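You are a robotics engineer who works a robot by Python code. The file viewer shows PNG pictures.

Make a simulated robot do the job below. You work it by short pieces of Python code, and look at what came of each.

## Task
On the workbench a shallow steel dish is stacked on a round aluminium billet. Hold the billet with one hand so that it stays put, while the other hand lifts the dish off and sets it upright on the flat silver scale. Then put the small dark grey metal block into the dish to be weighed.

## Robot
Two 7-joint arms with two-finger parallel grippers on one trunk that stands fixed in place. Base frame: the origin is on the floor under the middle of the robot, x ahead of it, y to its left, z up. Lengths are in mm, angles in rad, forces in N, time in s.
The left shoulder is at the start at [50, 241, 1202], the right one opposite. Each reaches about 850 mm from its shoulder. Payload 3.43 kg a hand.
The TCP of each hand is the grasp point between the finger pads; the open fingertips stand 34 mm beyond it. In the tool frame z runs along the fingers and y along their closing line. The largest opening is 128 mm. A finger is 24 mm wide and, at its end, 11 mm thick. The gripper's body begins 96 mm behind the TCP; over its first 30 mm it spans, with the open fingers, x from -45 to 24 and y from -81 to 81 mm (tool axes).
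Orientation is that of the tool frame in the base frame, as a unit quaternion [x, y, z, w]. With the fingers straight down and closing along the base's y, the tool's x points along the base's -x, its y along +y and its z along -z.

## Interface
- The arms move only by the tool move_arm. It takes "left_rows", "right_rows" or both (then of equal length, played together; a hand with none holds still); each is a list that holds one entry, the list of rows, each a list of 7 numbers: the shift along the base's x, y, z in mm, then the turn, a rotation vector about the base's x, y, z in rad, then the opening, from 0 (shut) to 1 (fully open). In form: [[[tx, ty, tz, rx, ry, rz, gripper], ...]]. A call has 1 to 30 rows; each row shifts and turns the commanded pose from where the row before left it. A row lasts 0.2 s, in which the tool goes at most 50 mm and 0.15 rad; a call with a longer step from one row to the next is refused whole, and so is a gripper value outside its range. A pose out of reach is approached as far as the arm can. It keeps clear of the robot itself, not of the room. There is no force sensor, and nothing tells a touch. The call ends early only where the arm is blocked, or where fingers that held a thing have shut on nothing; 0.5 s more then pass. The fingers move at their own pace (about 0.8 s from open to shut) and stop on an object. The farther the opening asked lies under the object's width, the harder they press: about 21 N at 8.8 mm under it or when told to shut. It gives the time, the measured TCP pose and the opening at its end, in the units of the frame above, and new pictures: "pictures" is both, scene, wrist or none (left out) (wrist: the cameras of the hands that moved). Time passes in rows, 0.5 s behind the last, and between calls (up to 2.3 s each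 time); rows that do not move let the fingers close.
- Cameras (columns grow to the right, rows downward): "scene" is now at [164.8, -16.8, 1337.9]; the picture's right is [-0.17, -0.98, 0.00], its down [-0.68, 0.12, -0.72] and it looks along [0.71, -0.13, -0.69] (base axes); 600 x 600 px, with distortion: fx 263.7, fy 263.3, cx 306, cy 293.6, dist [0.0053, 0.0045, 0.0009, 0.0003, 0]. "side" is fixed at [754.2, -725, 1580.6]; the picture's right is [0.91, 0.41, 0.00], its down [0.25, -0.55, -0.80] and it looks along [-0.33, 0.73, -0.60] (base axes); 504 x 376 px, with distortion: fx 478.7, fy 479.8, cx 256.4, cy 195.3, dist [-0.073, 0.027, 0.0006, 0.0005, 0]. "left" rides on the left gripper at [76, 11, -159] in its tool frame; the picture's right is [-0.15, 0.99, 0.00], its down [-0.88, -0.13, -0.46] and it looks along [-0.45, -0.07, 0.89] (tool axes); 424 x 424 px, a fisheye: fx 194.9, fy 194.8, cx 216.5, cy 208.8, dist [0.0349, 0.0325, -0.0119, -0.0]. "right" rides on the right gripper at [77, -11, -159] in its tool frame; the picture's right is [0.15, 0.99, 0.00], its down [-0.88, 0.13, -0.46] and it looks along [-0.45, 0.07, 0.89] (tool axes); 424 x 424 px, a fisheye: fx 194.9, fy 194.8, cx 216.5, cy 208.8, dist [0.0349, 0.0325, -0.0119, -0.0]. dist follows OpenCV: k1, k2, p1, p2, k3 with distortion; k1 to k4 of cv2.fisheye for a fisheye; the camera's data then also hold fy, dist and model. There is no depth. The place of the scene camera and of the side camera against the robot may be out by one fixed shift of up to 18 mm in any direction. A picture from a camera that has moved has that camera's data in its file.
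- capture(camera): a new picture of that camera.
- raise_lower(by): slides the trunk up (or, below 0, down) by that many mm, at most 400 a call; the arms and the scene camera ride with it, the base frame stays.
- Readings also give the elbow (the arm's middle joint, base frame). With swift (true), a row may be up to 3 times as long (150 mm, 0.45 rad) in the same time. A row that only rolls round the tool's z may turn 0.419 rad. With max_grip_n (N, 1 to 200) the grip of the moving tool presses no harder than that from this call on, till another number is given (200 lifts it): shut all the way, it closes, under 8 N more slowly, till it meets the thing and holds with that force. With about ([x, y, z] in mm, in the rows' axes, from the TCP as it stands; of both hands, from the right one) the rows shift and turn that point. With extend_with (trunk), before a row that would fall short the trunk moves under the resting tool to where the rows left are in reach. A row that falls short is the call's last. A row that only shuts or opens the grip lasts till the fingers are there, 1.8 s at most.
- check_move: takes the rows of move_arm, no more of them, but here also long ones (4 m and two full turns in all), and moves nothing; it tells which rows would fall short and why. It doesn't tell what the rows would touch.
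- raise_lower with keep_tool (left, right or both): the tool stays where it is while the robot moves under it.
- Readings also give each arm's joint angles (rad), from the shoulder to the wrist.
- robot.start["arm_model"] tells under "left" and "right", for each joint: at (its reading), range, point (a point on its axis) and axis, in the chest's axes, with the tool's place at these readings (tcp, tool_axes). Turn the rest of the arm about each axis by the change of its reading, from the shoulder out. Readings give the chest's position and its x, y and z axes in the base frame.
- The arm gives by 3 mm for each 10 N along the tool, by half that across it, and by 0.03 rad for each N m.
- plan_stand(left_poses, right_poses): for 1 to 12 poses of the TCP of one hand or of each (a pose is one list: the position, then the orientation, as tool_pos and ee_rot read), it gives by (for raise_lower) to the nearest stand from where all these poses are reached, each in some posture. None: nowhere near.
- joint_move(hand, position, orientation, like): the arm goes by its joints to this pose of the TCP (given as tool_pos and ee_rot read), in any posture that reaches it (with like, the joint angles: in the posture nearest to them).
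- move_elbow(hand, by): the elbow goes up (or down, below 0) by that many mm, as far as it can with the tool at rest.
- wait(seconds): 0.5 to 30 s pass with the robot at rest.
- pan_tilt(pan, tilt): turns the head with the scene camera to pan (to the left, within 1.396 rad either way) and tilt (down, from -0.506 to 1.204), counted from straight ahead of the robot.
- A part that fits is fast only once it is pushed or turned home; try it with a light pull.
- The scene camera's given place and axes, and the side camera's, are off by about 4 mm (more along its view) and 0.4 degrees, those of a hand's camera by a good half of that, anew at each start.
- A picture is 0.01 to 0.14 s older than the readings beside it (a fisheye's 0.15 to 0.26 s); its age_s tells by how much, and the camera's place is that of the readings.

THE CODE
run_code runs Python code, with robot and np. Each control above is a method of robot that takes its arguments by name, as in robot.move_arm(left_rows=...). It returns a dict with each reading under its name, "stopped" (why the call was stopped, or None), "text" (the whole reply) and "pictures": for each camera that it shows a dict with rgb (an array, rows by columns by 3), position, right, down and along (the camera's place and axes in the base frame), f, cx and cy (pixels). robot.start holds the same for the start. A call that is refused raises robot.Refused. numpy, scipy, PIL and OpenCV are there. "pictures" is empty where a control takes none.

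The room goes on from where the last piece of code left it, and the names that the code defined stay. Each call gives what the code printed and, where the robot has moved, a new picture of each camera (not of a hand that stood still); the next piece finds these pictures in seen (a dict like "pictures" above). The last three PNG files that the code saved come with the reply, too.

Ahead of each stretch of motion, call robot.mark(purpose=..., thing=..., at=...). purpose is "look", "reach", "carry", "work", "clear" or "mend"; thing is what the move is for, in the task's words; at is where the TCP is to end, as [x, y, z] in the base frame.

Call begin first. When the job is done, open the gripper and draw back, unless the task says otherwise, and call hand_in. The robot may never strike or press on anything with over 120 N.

Request:
begin()

```text
The code runs in /workdir/runs/start0.
t: 0.0
left_tool_pos: [371.9, 33.5, 1263.3]
left_ee_rot: [-0.001, 1.0, -0.001, 0.0]
left_gripper_width: 128.1
left_joint angles: [2.238, 0.264, -1.463, 1.447, -0.935, 1.892, -1.813]
left_elbow: [285.8, 305.2, 1392.6]
right_tool_pos: [355.7, -258.5, 1224.3]
right_ee_rot: [0.0, 1.0, 0.0, 0.0]
right_gripper_width: 127.7
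right_joint angles: [-0.337, 2.327, 0.866, 1.84, 2.361, -1.696, 0.78]
right_elbow: [136.8, -457.5, 1405.6]
trunk travel left (down, up): [-373.0, 28.0]
chest position: [-0.6, -0.4, 1201.9]
chest axes: [[1.0, 0.0, 0.0], [0.0, 1.0, 0.0], [0.0, 0.0, 1.0]]
head pan, tilt: [-0.175, 0.763]
at 0 s; pictures: scene, right, left, side
```

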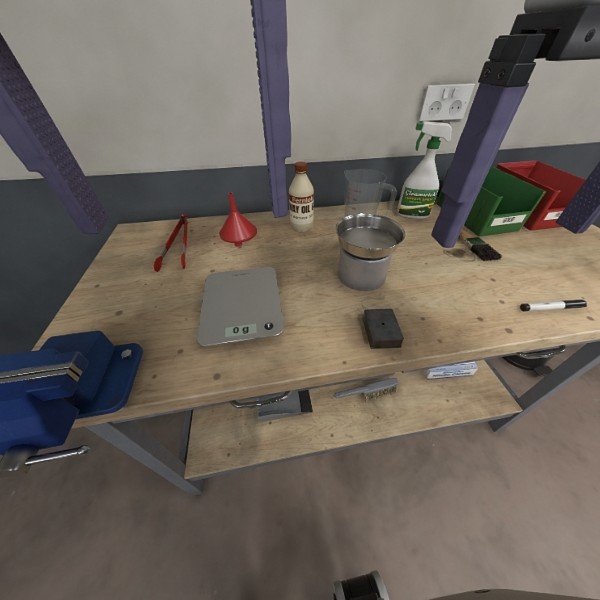

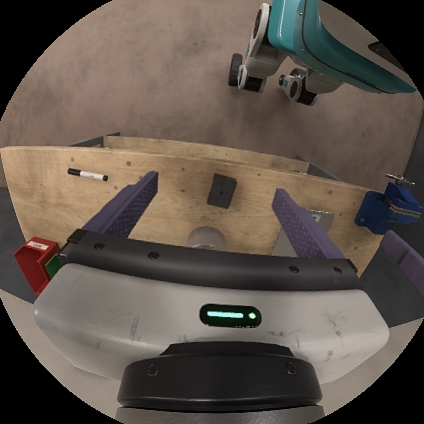

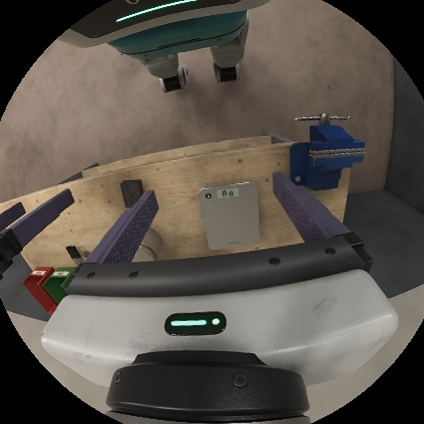

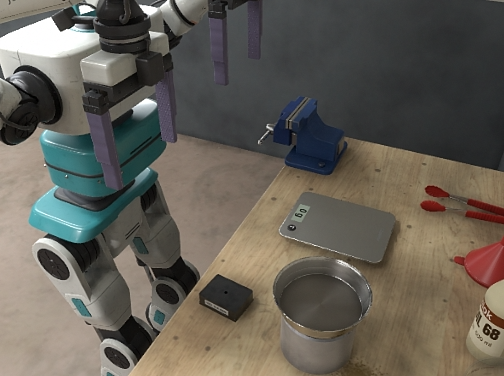

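```python
from PIL import Image
import cv2, json
st=robot.start
print(st.keys())
for k,v in st.items():
    if k not in('pictures','text'): print(k,v)
for c,p in st['pictures'].items():
    print(c,{k:v for k,v in p.items() if k!='rgb'})
def crop(p,box,s,name):
    im=Image.fromarray(p['rgb']).crop(box); im=im.resize((im.width*s,im.height*s),Image.BICUBIC); im.save(name)
P0=st['pictures']
crop(P0['scene'],(320,195,430,365),7,'a.png')
crop(P0['side'],(180,230,400,376),5,'b.png')
crop(P0['scene'],(180,250,300,360),7,'c.png')
```

```text
dict_keys(['stopped', 'text', 't', 'left_tool_pos', 'left_ee_rot', 'left_gripper_width', 'left_joint angles', 'left_elbow', 'right_tool_pos', 'right_ee_rot', 'right_gripper_width', 'right_joint angles', 'right_elbow', 'trunk travel left (down, up)', 'chest position', 'chest axes', 'head pan, tilt', 'pictures', 'arm_model'])
stopped None
t 0.0
left_tool_pos [371.9, 33.5, 1263.3]
left_ee_rot [-0.001, 1.0, -0.001, 0.0]
left_gripper_width 128.1
left_joint angles [2.238, 0.264, -1.463, 1.447, -0.935, 1.892, -1.813]
left_elbow [285.8, 305.2, 1392.6]
right_tool_pos [355.7, -258.5, 1224.3]
right_ee_rot [0.0, 1.0, 0.0, 0.0]
right_gripper_width 127.7
right_joint angles [-0.337, 2.327, 0.866, 1.84, 2.361, -1.696, 0.78]
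right_elbow [136.8, -457.5, 1405.6]
trunk travel left (down, up) [-373.0, 28.0]
chest position [-0.6, -0.4, 1201.9]
chest axes [[1.0, 0.0, 0.0], [0.0, 1.0, 0.0], [0.0, 0.0, 1.0]]
head pan, tilt [-0.175, 0.763]
arm_model {'left': {'at': [2.23804, 0.26372, -1.46224, 1.4467, -0.93602, 1.89264, -1.81357], 'range': [[-1.15192, 2.96706], [-0.40143, 2.56563], [-2.56563, 2.56563], [0.03491, 2.51327], [-2.86234, 2.86234], [-2.00713, 2.00713], [-3.00197, 3.00197]], 'point': [[50.0, 176.7, 0.0], [50.0, 241.1, 0.0], [120.5, 265.4, 55.6], [287.8, 302.8, 190.1], [324.5, 222.0, 231.9], [371.3, 34.3, 296.6], [371.4, 34.2, 241.6]], 'axis': [[0.0, -1.0, 0.0], [-0.6189, 0.0, 0.7855], [-0.7583, -0.2606, -0.5975], [0.6374, -0.1046, -0.7634], [-0.2293, 0.9201, -0.3175], [0.9703, 0.2419, 0.0002], [-0.0005, 0.0012, 1.0]], 'slides': [False, False, False, False, False, False, False], 'tcp': [371.4, 34.0, 60.6], 'tool_axes': [[-1.0, -0.0016, -0.0005], [-0.0016, 1.0, -0.0012], [0.0005, -0.0012, -1.0]]}, 'right': {'at': [-0.33667, 2.32652, 0.86499, 1.83975, 2.36213, -1.69576, 0.77964], 'range': [[-1.15192, 2.96706], [-0.40143, 2.56563], [-2.56563, 2.56563], [0.03491, 2.51327], [-2.86234, 2.86234], [-2.00713, 2.00713], [-3.00197, 3.00197]], 'point': [[50.0, -176.8, 0.0], [50.0, -241.2, 0.0], [71.1, -308.8, 60.2], [136.2, -456.3, 206.8], [212.6, -400.7, 233.0], [356.7, -258.6, 258.6], [356.7, -258.6, 203.6]], 'axis': [[0.0, -1.0, 0.0], [-0.9438, 0.0, 0.3304], [0.2266, -0.7278, 0.6473], [-0.5623, 0.4449, 0.697], [0.7065, 0.6965, 0.1253], [0.702, -0.7121, 0.0004], [0.0008, 0.0002, -1.0]], 'slides': [False, False, False, False, False, False, False], 'tcp': [356.9, -258.6, 22.6], 'tool_axes': [[-1.0, 0.0014, -0.0008], [0.0014, 1.0, 0.0002], [0.0008, 0.0002, -1.0]]}}
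scene {'position': array([ 164.8,  -16.8, 1337.9]), 'right': array([-0.1744, -0.9847,  0.    ]), 'down': array([-0.6798,  0.1204, -0.7234]), 'along': array([ 0.7123, -0.1262, -0.6904]), 'f': 263.7, 'cx': 306.0, 'cy': 293.6, 'fy': 263.3, 'dist': array([0.0053, 0.0045, 0.0009, 0.0003, 0.    ]), 'model': 'radial', 'age_s': 0.046}
right {'position': array([ 281.7, -271.4, 1382.2]), 'right': array([-1.453e-01,  9.894e-01,  3.000e-04]), 'down': array([0.88  , 0.1291, 0.4571]), 'along': array([ 0.4523,  0.0667, -0.8894]), 'f': 194.9, 'cx': 216.5, 'cy': 208.8, 'fy': 194.8, 'dist': array([ 0.0349,  0.0325, -0.0119, -0.    ]), 'model': 'fisheye', 'age_s': 0.224}
left {'position': array([ 293.9,   43.4, 1420.9]), 'right': array([ 0.1432,  0.9897, -0.001 ]), 'down': array([ 0.8805, -0.1269,  0.4567]), 'along': array([ 0.4518, -0.0662, -0.8896]), 'f': 194.9, 'cx': 216.5, 'cy': 208.8, 'fy': 194.8, 'dist': array([ 0.0349,  0.0325, -0.0119, -0.    ]), 'model': 'fisheye', 'age_s': 0.193}
side {'position': array([ 754.2, -725. , 1580.6]), 'right': array([0.9099, 0.4148, 0.    ]), 'down': array([ 0.2485, -0.5452, -0.8007]), 'along': array([-0.3321,  0.7285, -0.5991]), 'f': 478.7, 'cx': 256.4, 'cy': 195.3, 'fy': 479.8, 'dist': array([-0.073 ,  0.027 ,  0.0006,  0.0005,  0.    ]), 'model': 'radial', 'age_s': 0.096}
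at 0 s; pictures: a.png, b.png, c.png
```

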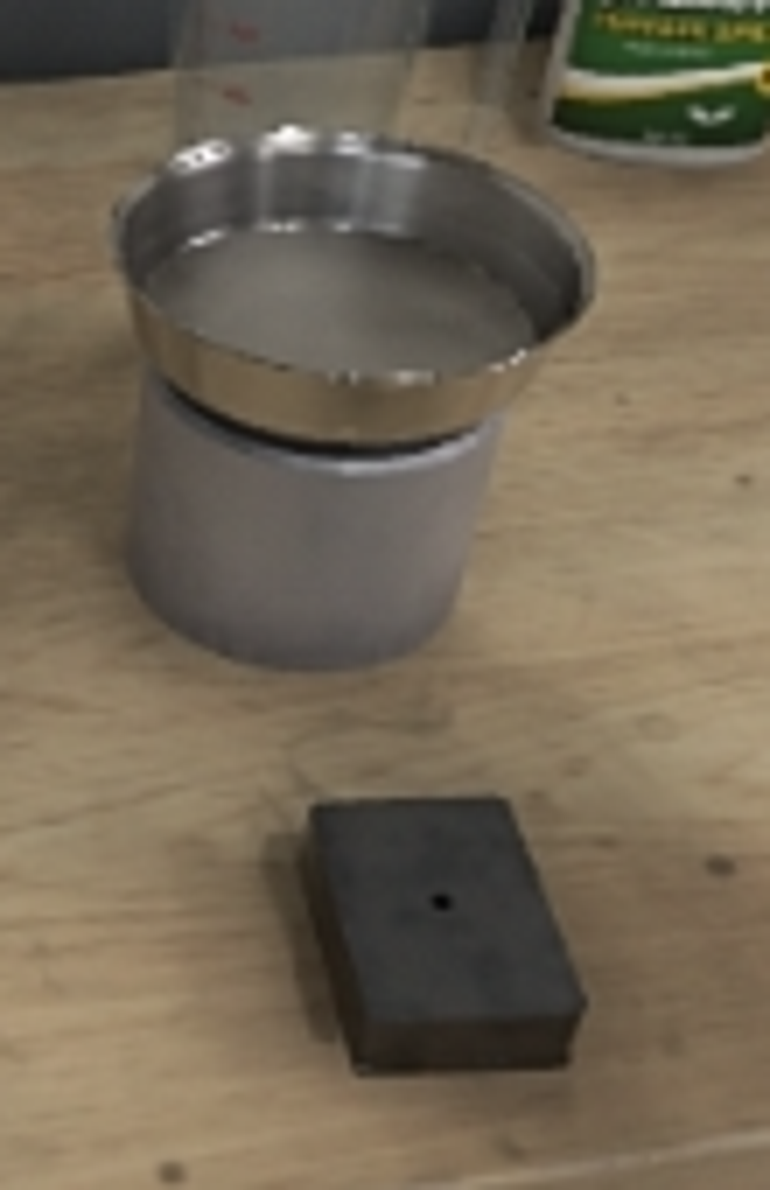

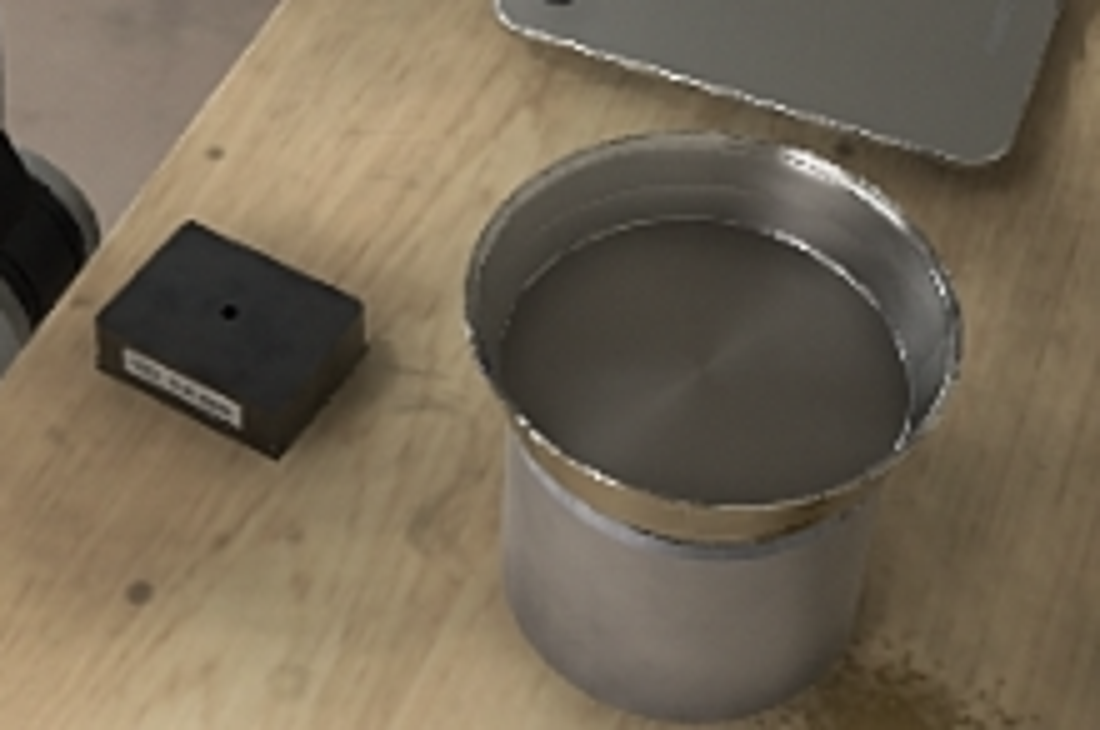

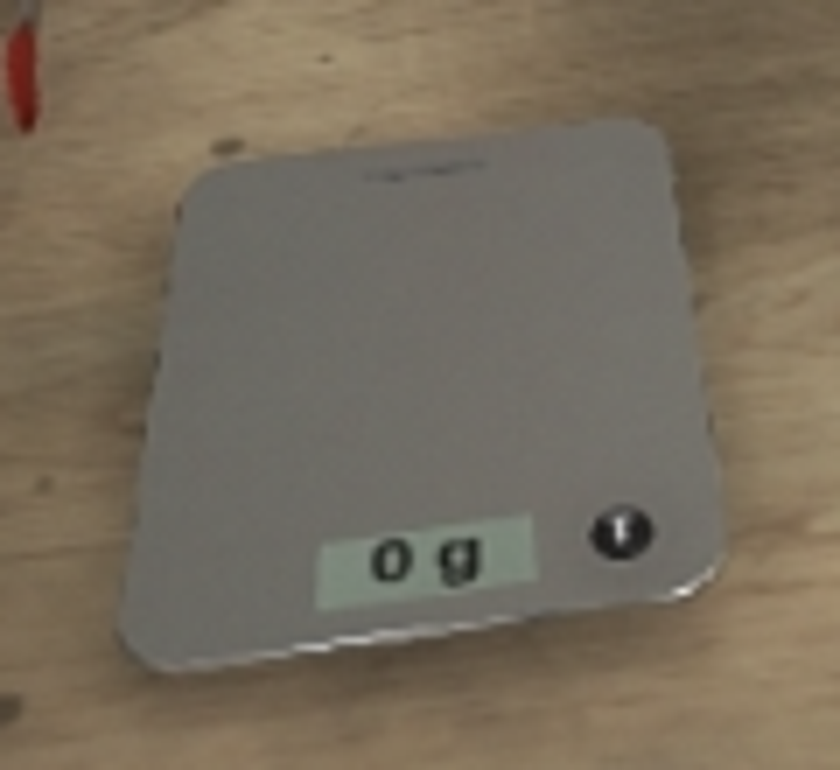

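```python
from scipy.spatial.transform import Rotation as R
from scipy.optimize import least_squares
def KM(p): return np.array([[p['f'],0,p['cx']],[0,p['fy'],p['cy']],[0,0,1.]])
def Rm(p): return np.stack([p['right'],p['down'],p['along']],1)
def ray(p,uv):
    a=np.array(uv,float).reshape(-1,1,2)
    if p['model']=='fisheye': n=cv2.fisheye.undistortPoints(a,KM(p),np.array(p['dist'],float))
    else: n=cv2.undistortPoints(a,KM(p),np.array(p['dist'],float))
    n=n.reshape(-1,2); d=np.c_[n,np.ones(len(n))]@Rm(p).T
    d/=np.linalg.norm(d,axis=1)[:,None]
    return d[0] if np.ndim(uv)==1 else d
def proj(p,X):
    X=np.array(X,float); c=(X.reshape(-1,3)-p['position'])@np.linalg.inv(Rm(p)).T
    if p['model']=='fisheye':
        r=np.hypot(c[:,0],c[:,1]); th=np.arctan2(r,c[:,2]); k=p['dist']
        td=th*(1+k[0]*th**2+k[1]*th**4+k[2]*th**6+k[3]*th**8)
        u=np.c_[p['f']*td*c[:,0]/r+p['cx'],p['fy']*td*c[:,1]/r+p['cy']]
    else:
        u=cv2.projectPoints(c,np.zeros(3),np.zeros(3),KM(p),np.array(p['dist'],float))[0].reshape(-1,2)
    return u[0] if X.ndim==1 else u
def onz(p,uv,z):
    d=ray(p,uv); return p['position']+d*((z-p['position'][2])/d[...,2])[...,None]
def tri(obs):
    A=np.zeros((3,3));b=np.zeros(3)
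    for p,uv in obs:
        d=ray(p,uv);M=np.eye(3)-np.outer(d,d);A+=M;b+=M@p['position']
    X=np.linalg.solve(A,b)
    return X.round(1),[ (proj(p,X)-uv).round(1).tolist() for p,uv in obs]
def unc(box,s,xy): return np.array([box[0]+(xy[0]+.5)/s-.5, box[1]+(xy[1]+.5)/s-.5])
crop(P0['right'],(170,150,340,270),6,'a.png')
crop(P0['left'],(110,165,280,275),6,'b.png')
crop(P0['side'],(260,180,420,280),6,'c.png')
```

```text
at 0 s; pictures: a.png, b.png, c.png
```

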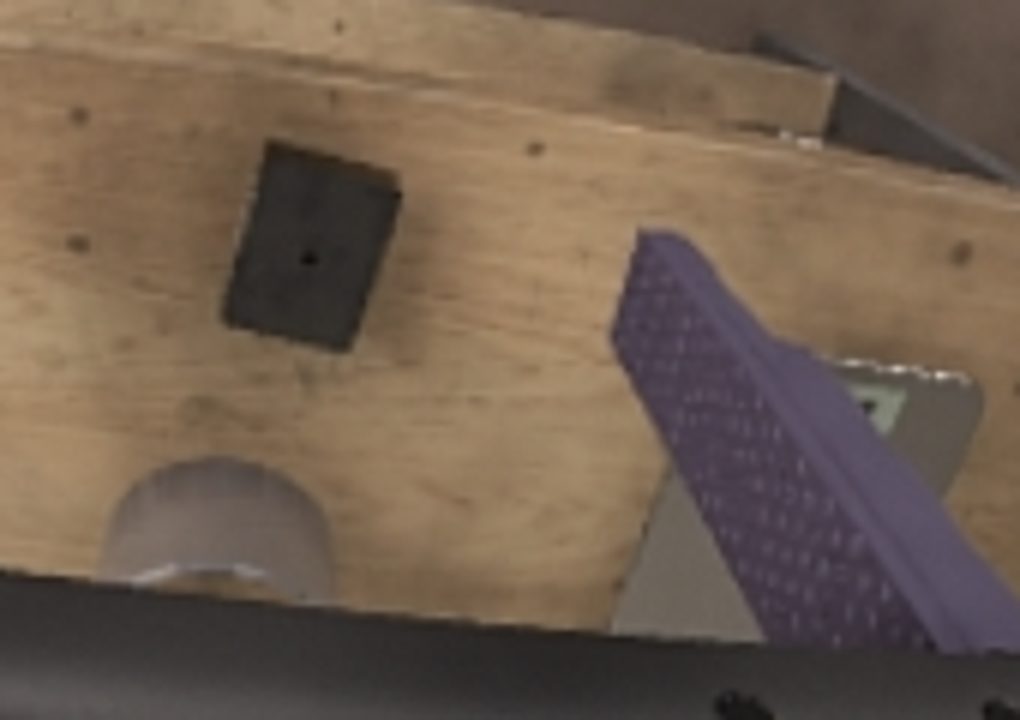

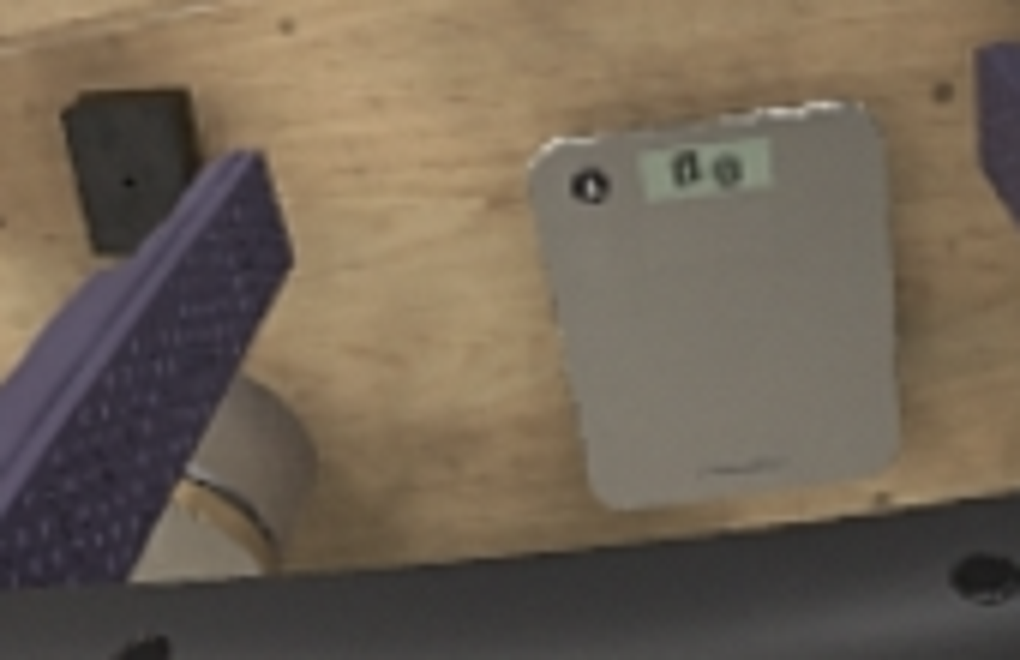

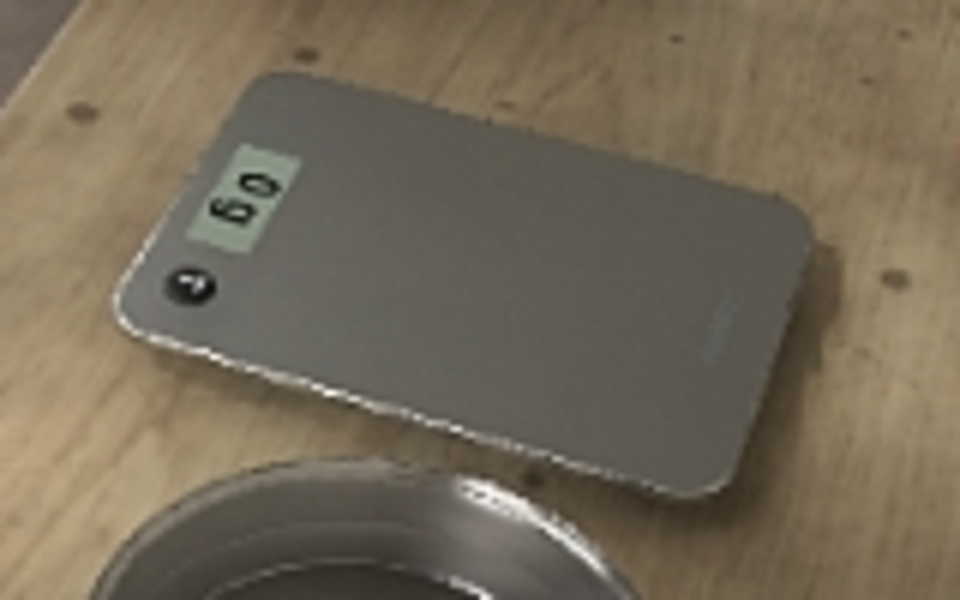

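```python
S,D,L,Rr=P0['scene'],P0['side'],P0['left'],P0['right']
sa=lambda x,y:unc((320,195),7,(x,y)); sc=lambda x,y:unc((180,250),7,(x,y))
db=lambda x,y:unc((180,230),5,(x,y)); dc=lambda x,y:unc((260,180),6,(x,y))
ra=lambda x,y:unc((170,150),6,(x,y)); lb=lambda x,y:unc((110,165),6,(x,y))
def dark(p,uv,r=4):
    g=p['rgb'].astype(float).mean(2); u,v=int(round(uv[0])),int(round(uv[1]))
    w=g[v-r:v+r+1,u-r:u+r+1]; m=np.median(w); k=np.clip(m-w-0.3*(m-w.min()),0,None)
    yy,xx=np.mgrid[v-r:v+r+1,u-r:u+r+1]
    return np.array([(xx*k).sum(),(yy*k).sum()])/k.sum()
pts={'hole':dict(scene=sa(441,902),side=db(229,312),right=ra(309,258),left=lb(128,182)),
'k1':dict(scene=dark(S,(333,356)),side=db(215,152),right=ra(535,149),left=lb(287,25)),
'k2':dict(scene=sa(720,866),side=db(139,593),right=ra(78,243)),
'k3':dict(scene=dark(S,(180,351)),side=dc(306,54),left=lb(941,92)),
'k4':dict(scene=dark(S,(216,377)),side=dc(82,112),right=ra(961,253),left=dark(L,(244,162))),
'btn':dict(scene=sc(621,532),side=dc(191,286),left=lb(590,186)),
'k5':dict(scene=sc(228,146),side=dc(894,279)),
}
for n,o in pts.items():
    print(n,{k:v.round(1).tolist() for k,v in o.items()})
    print('  all',tri([(P0[c],uv) for c,uv in o.items()]))
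    print('  fix',tri([(P0[c],uv) for c,uv in o.items() if c in('scene','side')]))
    if 'left' in o and 'right' in o: print('  hands',tri([(P0[c],uv) for c,uv in o.items() if c in('left','right')]))
crop(S,(150,300,450,420),4,'a.png'); crop(L,(80,130,320,280),5,'b.png');crop(Rr,(50,130,350,280),4,'c.png')
```

```text
hole {'scene': [382.6, 323.4], 'side': [225.4, 292.0], 'right': [221.1, 192.6], 'left': [130.9, 194.9]}
  all (array([ 464.5, -227.7,  936.4]), [[2.7, 1.4], [-1.4, 1.1], [2.1, 1.2], [0.6, 1.1]])
  fix (array([ 466.9, -224.1,  937.5]), [[0.6, 0.4], [0.7, -0.3]])
  hands (array([ 464.2, -232.7,  929.2]), [[0.1, -0.3], [0.0, 0.3]])
k1 {'scene': [334.2, 357.3], 'side': [222.6, 260.0], 'right': [258.8, 174.4], 'left': [157.4, 168.8]}
  all (array([ 412.6, -132.5,  911.4]), [[10.3, 4.8], [0.9, 0.1], [3.9, 2.4], [2.4, 1.7]])
  fix (array([ 416.7, -123.2,  911.4]), [[4.8, 3.6], [5.0, -2.3]])
  hands (array([ 409.6, -141.5,  902.1]), [[0.1, -0.4], [0.0, 0.4]])
k2 {'scene': [422.4, 318.3], 'side': [207.4, 348.2], 'right': [182.6, 190.1]}
  all (array([ 483.3, -327.9,  911.6]), [[1.8, 1.0], [-0.8, 0.8], [1.4, 1.6]])
  fix (array([ 484.9, -325.6,  912.4]), [[0.5, 0.3], [0.7, -0.2]])
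k3 {'scene': [179.8, 351.1], 'side': [310.6, 188.6], 'left': [266.4, 179.9]}
  all (array([486.9, 163. , 912.9]), [[3.1, 0.6], [-1.5, 0.0], [2.3, 1.3]])
  fix (array([489.6, 168.7, 911. ]), [[0.5, 0.4], [0.3, -0.4]])
k4 {'scene': [216.4, 376.0], 'side': [273.2, 198.2], 'right': [329.8, 191.8], 'left': [240.4, 160.6]}
  all (array([422.5,  91.4, 908.5]), [[3.8, 1.6], [-0.9, 1.7], [2.6, 1.4], [0.9, 0.9]])
  fix (array([423.8,  96.3, 911.4]), [[0.6, 0.5], [0.5, -0.4]])
  hands (array([423.5,  90.4, 895.1]), [[0.0, -0.1], [0.0, 0.2]])
btn {'scene': [268.3, 325.6], 'side': [291.4, 227.2], 'left': [207.9, 195.6]}
  all (array([503.8,  -5.9, 931.2]), [[2.3, 0.9], [-1.2, -0.3], [1.9, 1.4]])
  fix (array([506.5,  -2.5, 929.9]), [[0.6, 0.5], [0.6, -0.5]])
k5 {'scene': [212.1, 270.4], 'side': [408.6, 226.1]}
  all (array([729.4, 126.8, 911.8]), [[0.6, 0.6], [0.6, -0.7]])
  fix (array([729.4, 126.8, 911.8]), [[0.6, 0.6], [0.6, -0.7]])
at 0 s; pictures: a.png, b.png, c.png
```

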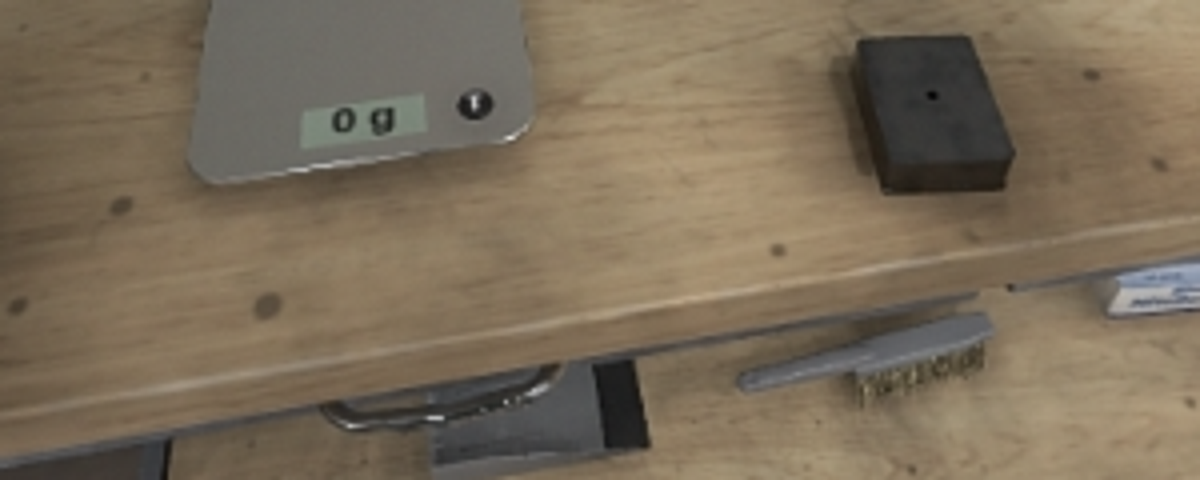

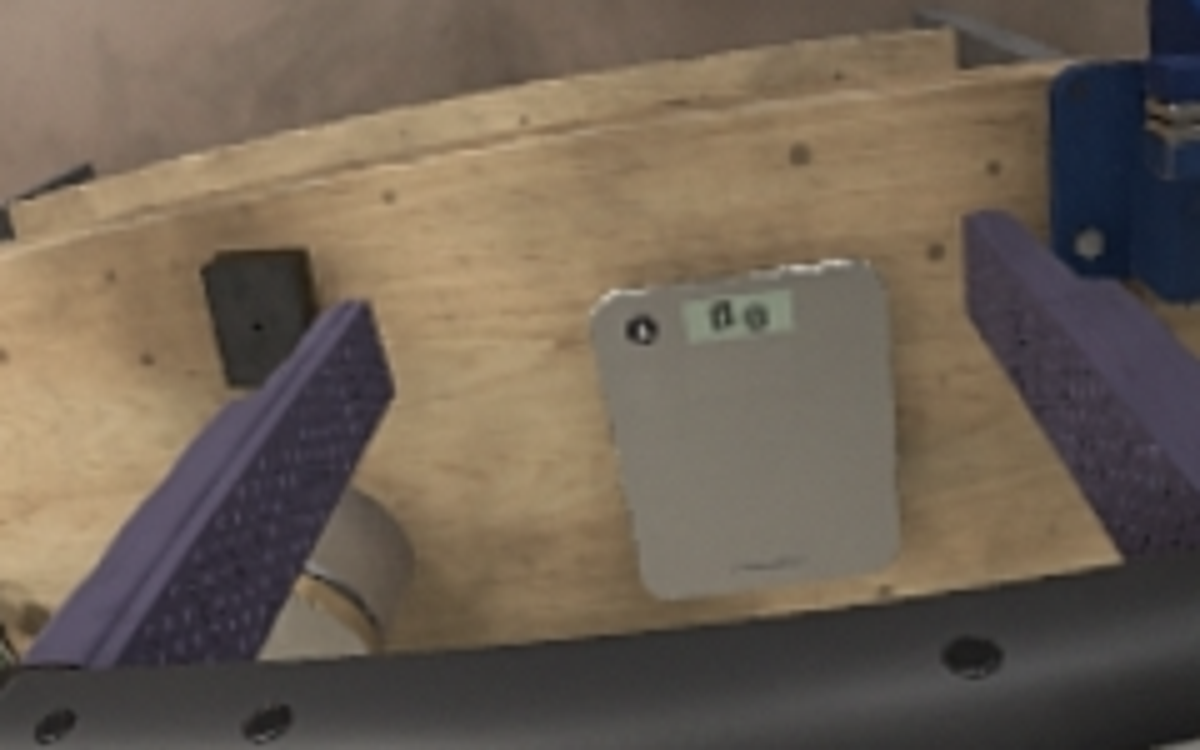

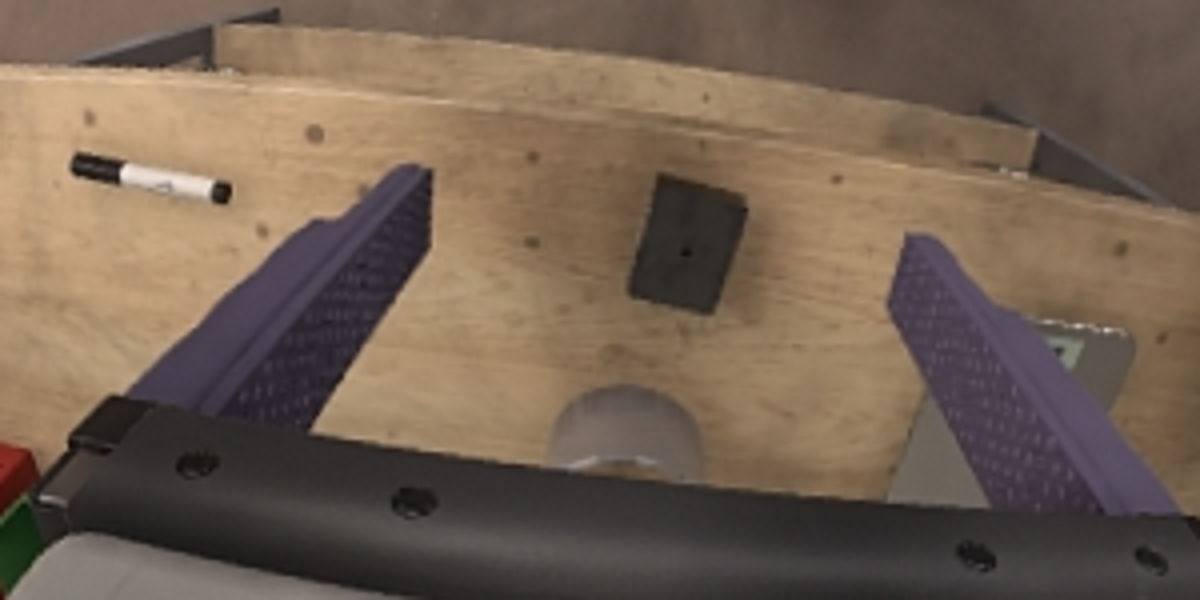

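```python
from PIL import ImageDraw
def overlay(p,box,s,polys,name,dots=()):
    im=Image.fromarray(p['rgb']).crop(box); im=im.resize((im.width*s,im.height*s),Image.BICUBIC); d=ImageDraw.Draw(im)
    cols=['red','lime','cyan','yellow','magenta','orange']
    for i,P in enumerate(polys):
        u=(proj(p,np.array(P))-np.array(box[:2])+.5)*s-.5
        d.line([tuple(x) for x in u],fill=cols[i%6],width=1)
    for X in dots:
        u=(proj(p,np.array(X))-np.array(box[:2])+.5)*s-.5
        d.ellipse([u[0]-2,u[1]-2,u[0]+2,u[1]+2],outline='red')
    im.save(name)
def tips(rd,h):
    T=np.array(rd[h+'_tool_pos']);Q=R.from_quat(rd[h+'_ee_rot']);w=rd[h+'_gripper_width']/2
    out=[]
    for s in(-1,1):
        out.append(T+Q.apply([[-12,s*w,34],[12,s*w,34],[12,s*(w+11),34],[-12,s*(w+11),34],[-12,s*w,34],[-12,s*w,-40]]))
    return out
tp=tips(st,'left')+tips(st,'right')
overlay(S,(50,130,330,270),5,tp,'a.png')
overlay(S,(400,130,600,270),6,tp,'b.png')
overlay(D,(70,20,280,200),6,tp,'c.png')
```

```text
at 0 s; pictures: a.png, b.png, c.png
```

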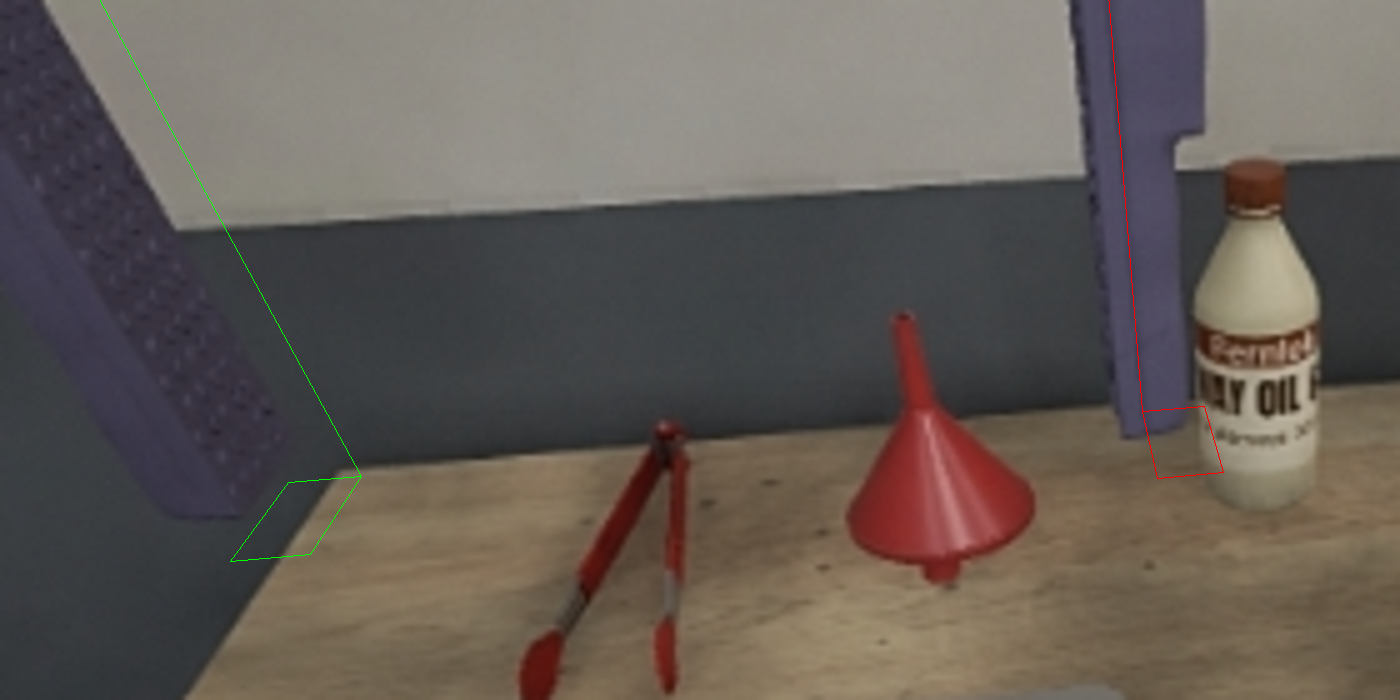

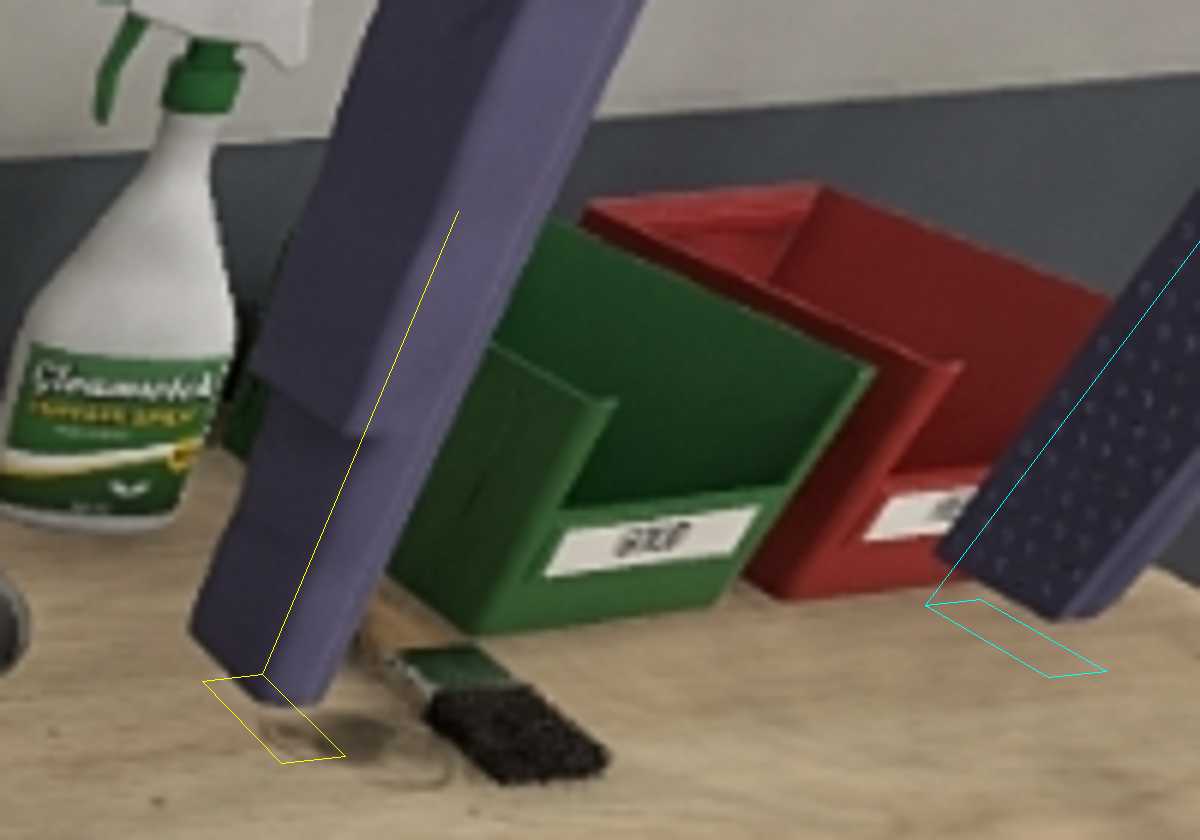

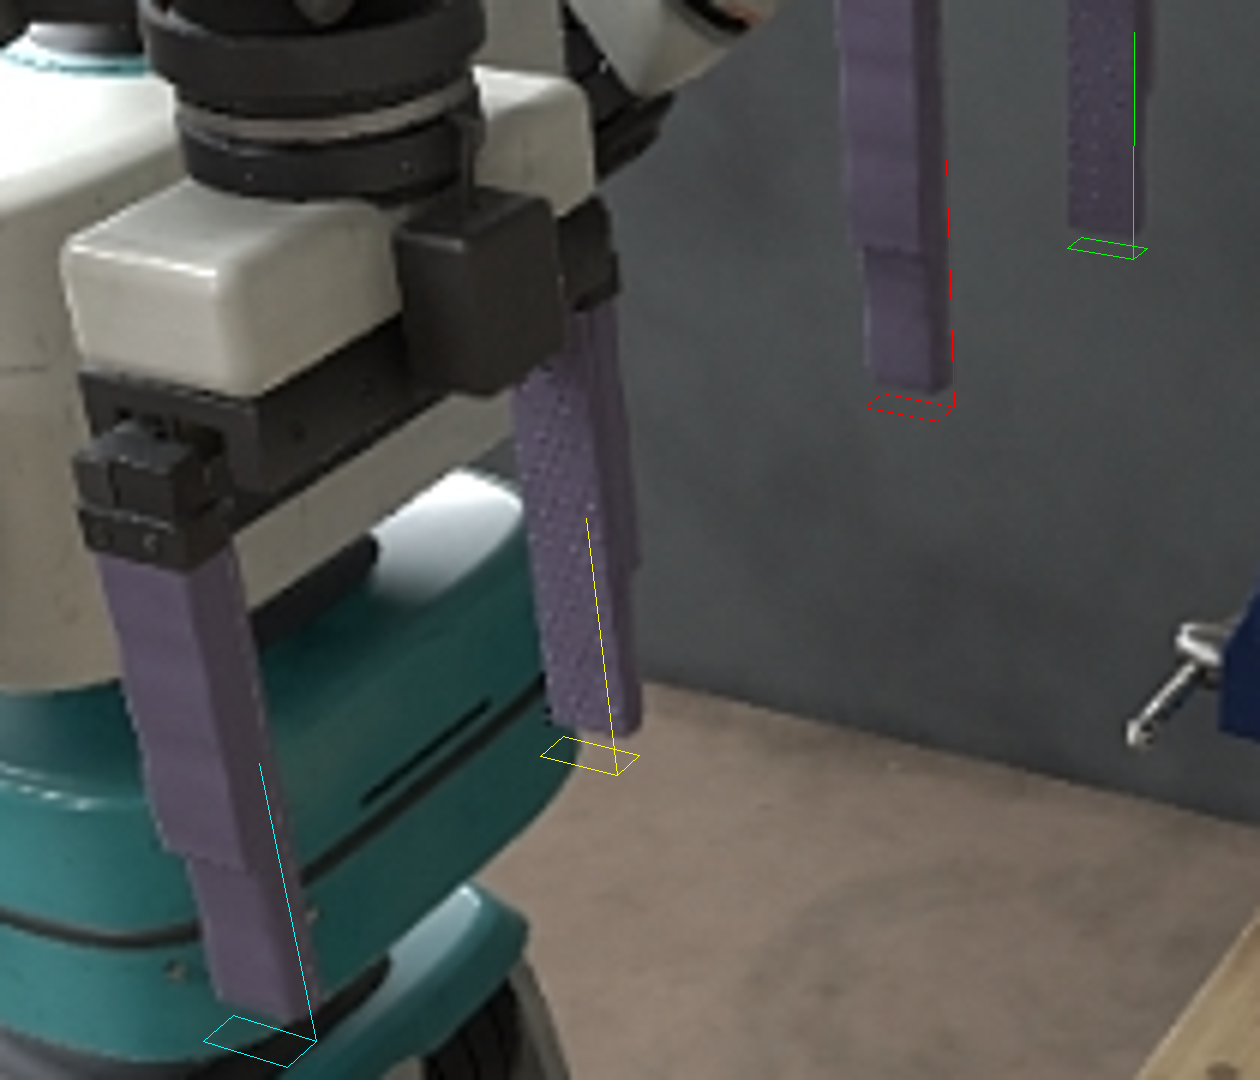

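```python
def tpnt(rd,h,x,s,outer):
    T=np.array(rd[h+'_tool_pos']);Q=R.from_quat(rd[h+'_ee_rot']);w=rd[h+'_gripper_width']/2
    return T+Q.apply([x,s*(w+(11 if outer else 0)),34])
A=lambda x,y:unc((50,130),5,(x,y));B=lambda x,y:unc((400,130),6,(x,y));C=lambda x,y:unc((70,20),6,(x,y))
known=[('scene',tpnt(st,'left',12,1,1),A(163,520)),('scene',tpnt(st,'left',12,1,0),A(243,517)),('scene',tpnt(st,'left',-12,1,0),A(296,445)),
('scene',tpnt(st,'left',12,-1,0),A(1122,438)),('scene',tpnt(st,'left',12,-1,1),A(1188,430)),
('scene',tpnt(st,'right',-12,1,1),B(188,632)),('scene',tpnt(st,'right',12,1,1),B(262,710)),('scene',tpnt(st,'right',12,1,0),B(325,704)),
('scene',tpnt(st,'right',-12,-1,0),B(935,552)),('scene',tpnt(st,'right',12,-1,0),B(1055,622)),('scene',tpnt(st,'right',12,-1,1),B(1108,614)),
('side',tpnt(st,'right',-12,-1,1),C(296,1026)),('side',tpnt(st,'right',12,-1,1),C(215,1002)),('side',tpnt(st,'right',-12,1,0),C(622,738)),('side',tpnt(st,'right',12,1,0),C(548,723)),
('side',tpnt(st,'left',-12,-1,1),C(936,396)),('side',tpnt(st,'left',12,-1,1),C(868,385)),('side',tpnt(st,'left',-12,1,0),C(1132,238)),('side',tpnt(st,'left',12,1,0),C(1069,228))]
pts['k1']['scene']=dark(S,unc((150,300),4,(778,250)))
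pts['k2']['left']=dark(L,unc((80,130),5,(146,358)),3)
pts['k3']['right']=dark(Rr,unc((50,130),4,(1161,338)),3)
pts['k6']=dict(scene=dark(S,unc((150,300),4,(1158,163))),left=dark(L,unc((80,130),5,(110,275)),3),right=dark(Rr,unc((50,130),4,(532,157)),3),side=db(57,434))
pts['k7']=dict(scene=dark(S,unc((150,300),4,(17,305))),left=dark(L,unc((80,130),5,(993,167)),3))
for n,o in pts.items():
    if n!='btn':
        for c in o: o[c]=dark(P0[c],o[c],3)
names=list(pts);cams=['scene','side','left','right']
def adj(p,dt,dr):
    q=dict(p);q['position']=p['position']+dt;r=R.from_rotvec(dr)
    for k in('right','down','along'): q[k]=r.apply(p[k])
    return q
def unpack(x):
    sh=x[:3];C_={}
    for i,c in enumerate(cams):
        C_[c]=adj(P0[c],x[3+6*i:6+6*i]+(sh if i<2 else 0),x[6+6*i:9+6*i])
    return C_,x[27],x[28:].reshape(-1,3)
def res(x):
    C_,zt,X=unpack(x);r=[x[:3]/10]
    for i in range(4):
        k=1 if i<2 else .6
        r+=[x[3+6*i:6+6*i]/(3*k),x[6+6*i:9+6*i]/(.005*k)]
    for n,Xi in zip(names,X):
        for c,uv in pts[n].items(): r.append((proj(C_[c],Xi)-uv)/.35)
        if n[0]=='k': r.append([(Xi[2]-zt)/.2])
    for c,Xk,uv in known: r.append((proj(C_[c],Xk)-uv)/1.3)
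    return np.concatenate(r)
x0=np.r_[np.zeros(27),905,np.concatenate([tri([(P0[c],uv) for c,uv in pts[n].items()])[0] for n in names])]
sol=least_squares(res,x0,x_scale='jac');CC,zt,X=unpack(sol.x)
np.set_printoptions(suppress=True,precision=3,linewidth=160)
cov=np.linalg.inv(sol.jac.T@sol.jac)
print(sol.cost,sol.x[:3],sol.x[3:27].reshape(4,6),zt,np.sqrt(cov[27,27]));print(dict(zip(names,X.round(1).tolist())))
CAL={c:(sol.x[3+6*i:6+6*i]+(sol.x[:3] if i<2 else 0),sol.x[6+6*i:9+6*i]) for i,c in enumerate(cams)}
S2,D2=CC['scene'],CC['side']
def circ(c,r,n=200):
    t=np.linspace(0,2*np.pi,n);return np.c_[c[0]+r*np.cos(t),c[1]+r*np.sin(t),np.full(n,c[2])]
def fitc(obs,x0,z=None):
    def f(x):
        r=[]
        for p,U in obs:
            Pp=onz(p,np.array(U),x[2]); r.append(np.hypot(Pp[:,0]-x[0],Pp[:,1]-x[1])-x[3])
        if z is not None: r.append([(x[2]-z)*10])
        return np.concatenate(r)
    s=least_squares(f,x0);return s.x,np.abs(s.fun).max()
rim=fitc([(S2,[sa(*a) for a in[(112,228),(150,170),(290,130),(450,150),(560,210),(597,272),(560,332),(420,379),(330,376),(200,337),(135,285)]]),
(D2,[db(*a) for a in[(466,300),(510,200),(600,145),(700,131),(820,155),(920,235),(963,335),(930,425),(850,486),(730,507),(600,476),(520,420)]])],[600,-230,1020,65])
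flo=fitc([(S2,[sa(*a) for a in[(200,240),(280,226),(350,226),(420,238),(500,275),(535,320),(148,280)]]),
(D2,[db(*a) for a in[(500,350),(540,270),(620,226),(700,218),(790,240),(870,300),(910,390),(902,445)]])],[600,-230,1000,55])
bb=fitc([(S2,[sa(*a) for a in[(130,570),(180,632),(250,664),(320,672),(400,655),(450,612)]]),
(D2,[db(*a) for a in[(508,600),(550,668),(620,708),(700,722),(790,700),(845,650)]])],[600,-230,900,50],zt)
bt=fitc([(S2,[sa(*a) for a in[(155,395),(200,435),(270,463),(350,473),(430,464),(490,430)]]),
(D2,[db(*a) for a in[(525,465),(580,520),(660,555),(740,562),(800,548)]])],[600,-230,980,50])
print('rim',rim,'\nfloor',flo,'\nbase',bb,'\ntop',bt)
for a,b in[((312,802),(193,221)),((507,797),(362,303))]: pass
blk=[tri([(S2,sa(*a)),(D2,db(*b))]) for a,b in[((312,802),(363,303)),((507,797),(272,413)),((588,1012),(96,322)),((360,1020),(192,220))]]
print(blk)
zs=X[names.index('btn')][2]
print([onz(S2,sc(*a),zs).round(1) for a in[(190,168),(662,115),(735,592),(108,680)]])
polys=[circ(a[0][:3],a[0][3]) for a in(rim,flo,bb,bt)]
overlay(S2,(320,195,430,305),8,polys,'a.png');overlay(D2,(260,240,400,376),7,polys,'b.png');overlay(CC['left'],(110,200,190,280),8,polys,'c.png')
```

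```text
1185.1189675798985 [  3.114 -17.01   -5.233] [[ -5.229   8.673  -6.182   0.01   -0.015   0.002]
 [  5.51  -10.204   5.712   0.012   0.001  -0.   ]
 [  3.363   2.206   0.183   0.006  -0.007   0.001]
 [  2.894   5.002  -0.778   0.009  -0.005  -0.001]] 909.508535691337 1.4295780891582026
{'hole': [469.6, -227.5, 928.4], 'k1': [413.4, -135.8, 909.2], 'k2': [487.3, -330.1, 908.6], 'k3': [492.0, 164.7, 909.5], 'k4': [426.3, 92.3, 909.5], 'btn': [509.3, -5.8, 925.3], 'k5': [736.4, 124.6, 909.4], 'k6': [428.3, -314.9, 910.8], 'k7': [446.0, 200.3, 909.5]}
rim (array([ 649.874, -249.873, 1034.53 ,   75.625]), np.float64(4.009898558209855)) 
floor (array([ 649.228, -250.104, 1007.252,   63.46 ]), np.float64(3.83061743421338)) 
base (array([ 650.855, -249.828,  909.489,   62.299]), np.float64(6.306888047820863)) 
top (array([ 651.645, -249.273,  992.755,   64.727]), np.float64(5.268887038376796))
[(array([ 512. , -205.6,  929.9]), [[1.4, 1.0], [1.7, -0.8]]), (array([ 504.6, -263.9,  928.3]), [[1.6, 1.0], [2.0, -0.9]]), (array([ 427.5, -253.1,  927.4]), [[1.7, 1.0], [1.8, -0.6]]), (array([ 435.1, -192.9,  927.8]), [[1.7, 1.2], [1.9, -0.7]])]
[array([705.2, 132.4, 925.3]), array([704.8, -32.9, 925.3]), array([483.7, -34.3, 925.3]), array([484.8, 131.8, 925.3])]
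at 0 s; pictures: a.png, b.png, c.png
```

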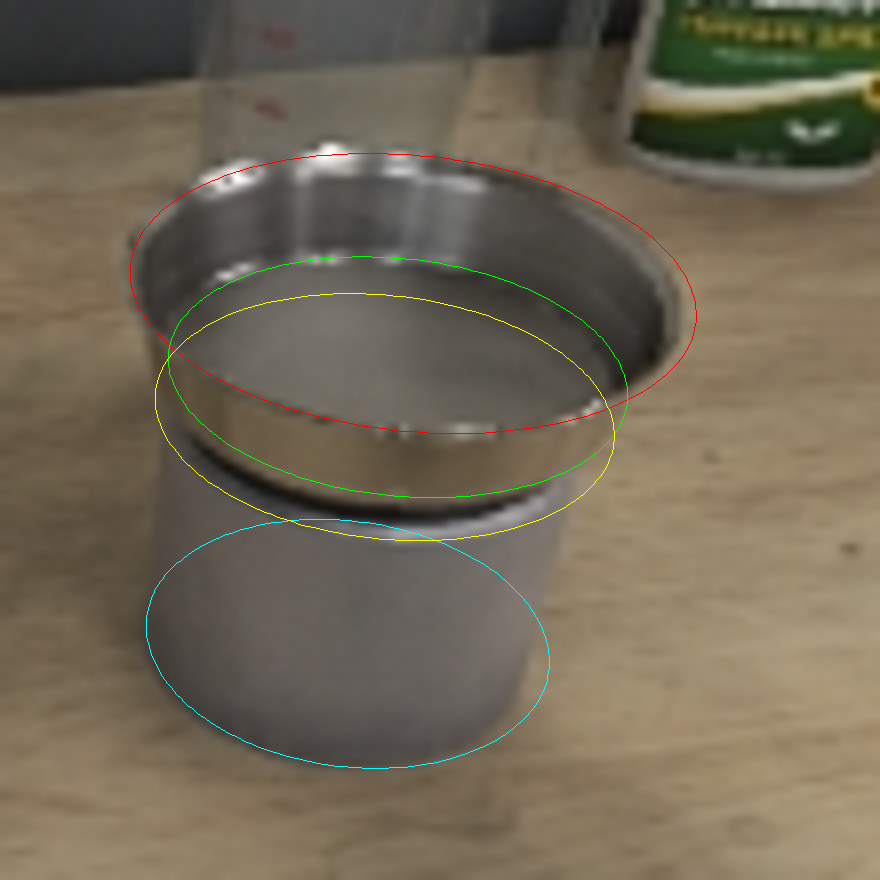

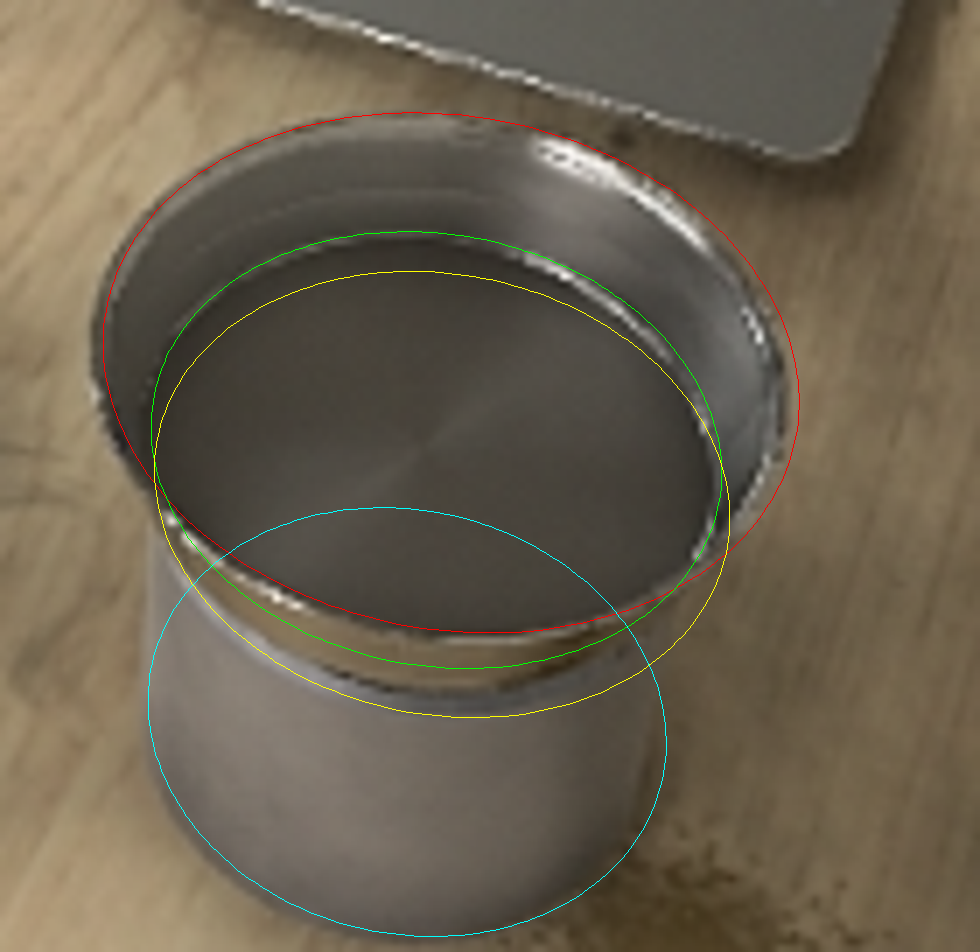

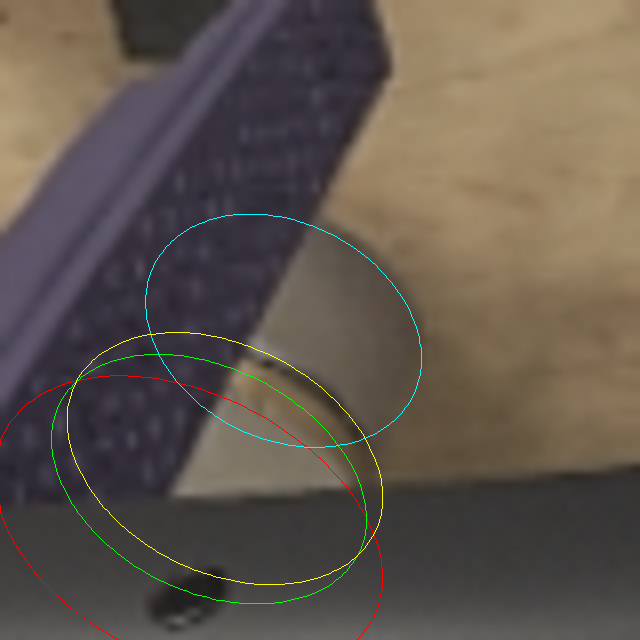

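```python
sol=least_squares(res,x0,x_scale='jac',loss='soft_l1');sol=least_squares(res,sol.x,x_scale='jac',loss='cauchy',f_scale=2);CC,zt,X=unpack(sol.x)
for n,Xi in zip(names,X): print(n,Xi.round(1),{c:(proj(CC[c],Xi)-uv).round(1).tolist() for c,uv in pts[n].items()})
print([ (c,(proj(CC[c],Xk)-uv).round(1).tolist()) for c,Xk,uv in known])
print(sol.cost,sol.x[:3],sol.x[3:27].reshape(4,6),zt)
```

```text
hole [ 466.4 -228.   927.3] {'scene': [0.1, -0.0], 'side': [0.1, 0.0], 'right': [0.2, -0.1], 'left': [-0.1, -0.0]}
k1 [ 411.1 -136.3  901.5] {'scene': [0.0, -0.1], 'side': [-0.0, 0.1], 'right': [0.1, 0.0], 'left': [0.1, -0.1]}
k2 [ 484.  -329.2  901.5] {'scene': [-0.1, -0.0], 'side': [0.0, -0.1], 'right': [-0.1, -0.0], 'left': [-0.1, 0.0]}
k3 [490.  166.3 901.5] {'scene': [0.1, 0.1], 'side': [-0.0, -0.2], 'left': [-0.0, 0.1], 'right': [0.0, 0.1]}
k4 [424.2  93.7 901.6] {'scene': [0.1, 0.2], 'side': [0.0, 0.1], 'right': [0.1, 0.2], 'left': [0.1, 0.1]}
btn [506.7  -5.8 920.5] {'scene': [0.1, 0.1], 'side': [-0.0, -0.0], 'left': [0.1, 0.1]}
k5 [731.1 124.5 901.5] {'scene': [-0.1, -0.1], 'side': [-0.1, 0.1]}
k6 [ 424.4 -333.5  901.6] {'scene': [-0.2, -0.1], 'left': [-0.1, -0.1], 'right': [-0.1, -0.1], 'side': [-16.4, 20.9]}
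k7 [444.  202.8 901.6] {'scene': [0.1, 0.1], 'left': [0.1, 0.0]}
[('scene', [-0.6, -0.1]), ('scene', [-0.1, -1.0]), ('scene', [0.8, -2.1]), ('scene', [-1.2, -0.9]), ('scene', [-0.7, -0.6]), ('scene', [-0.6, 0.4]), ('scene', [0.4, 1.0]), ('scene', [0.8, 0.7]), ('scene', [-1.2, 0.5]), ('scene', [-0.2, 0.7]), ('scene', [0.9, 0.9]), ('side', [-0.3, 0.3]), ('side', [-0.7, 0.0]), ('side', [0.1, 0.9]), ('side', [-0.4, 0.2]), ('side', [0.8, -0.2]), ('side', [0.1, -0.6]), ('side', [0.6, -0.2]), ('side', [0.1, -0.3])]
40.49295479325406 [ 0.38  -7.019 -6.764] [[-0.982  0.575 -0.613  0.006  0.003 -0.   ]
 [ 1.019 -1.175  0.061  0.002 -0.001 -0.001]
 [ 0.997  4.419  1.523  0.003 -0.002 -0.001]
 [-0.48   1.173  1.561  0.007 -0.    -0.002]] 901.5471292543642
at 0 s; pictures: none, as the robot has not moved
```

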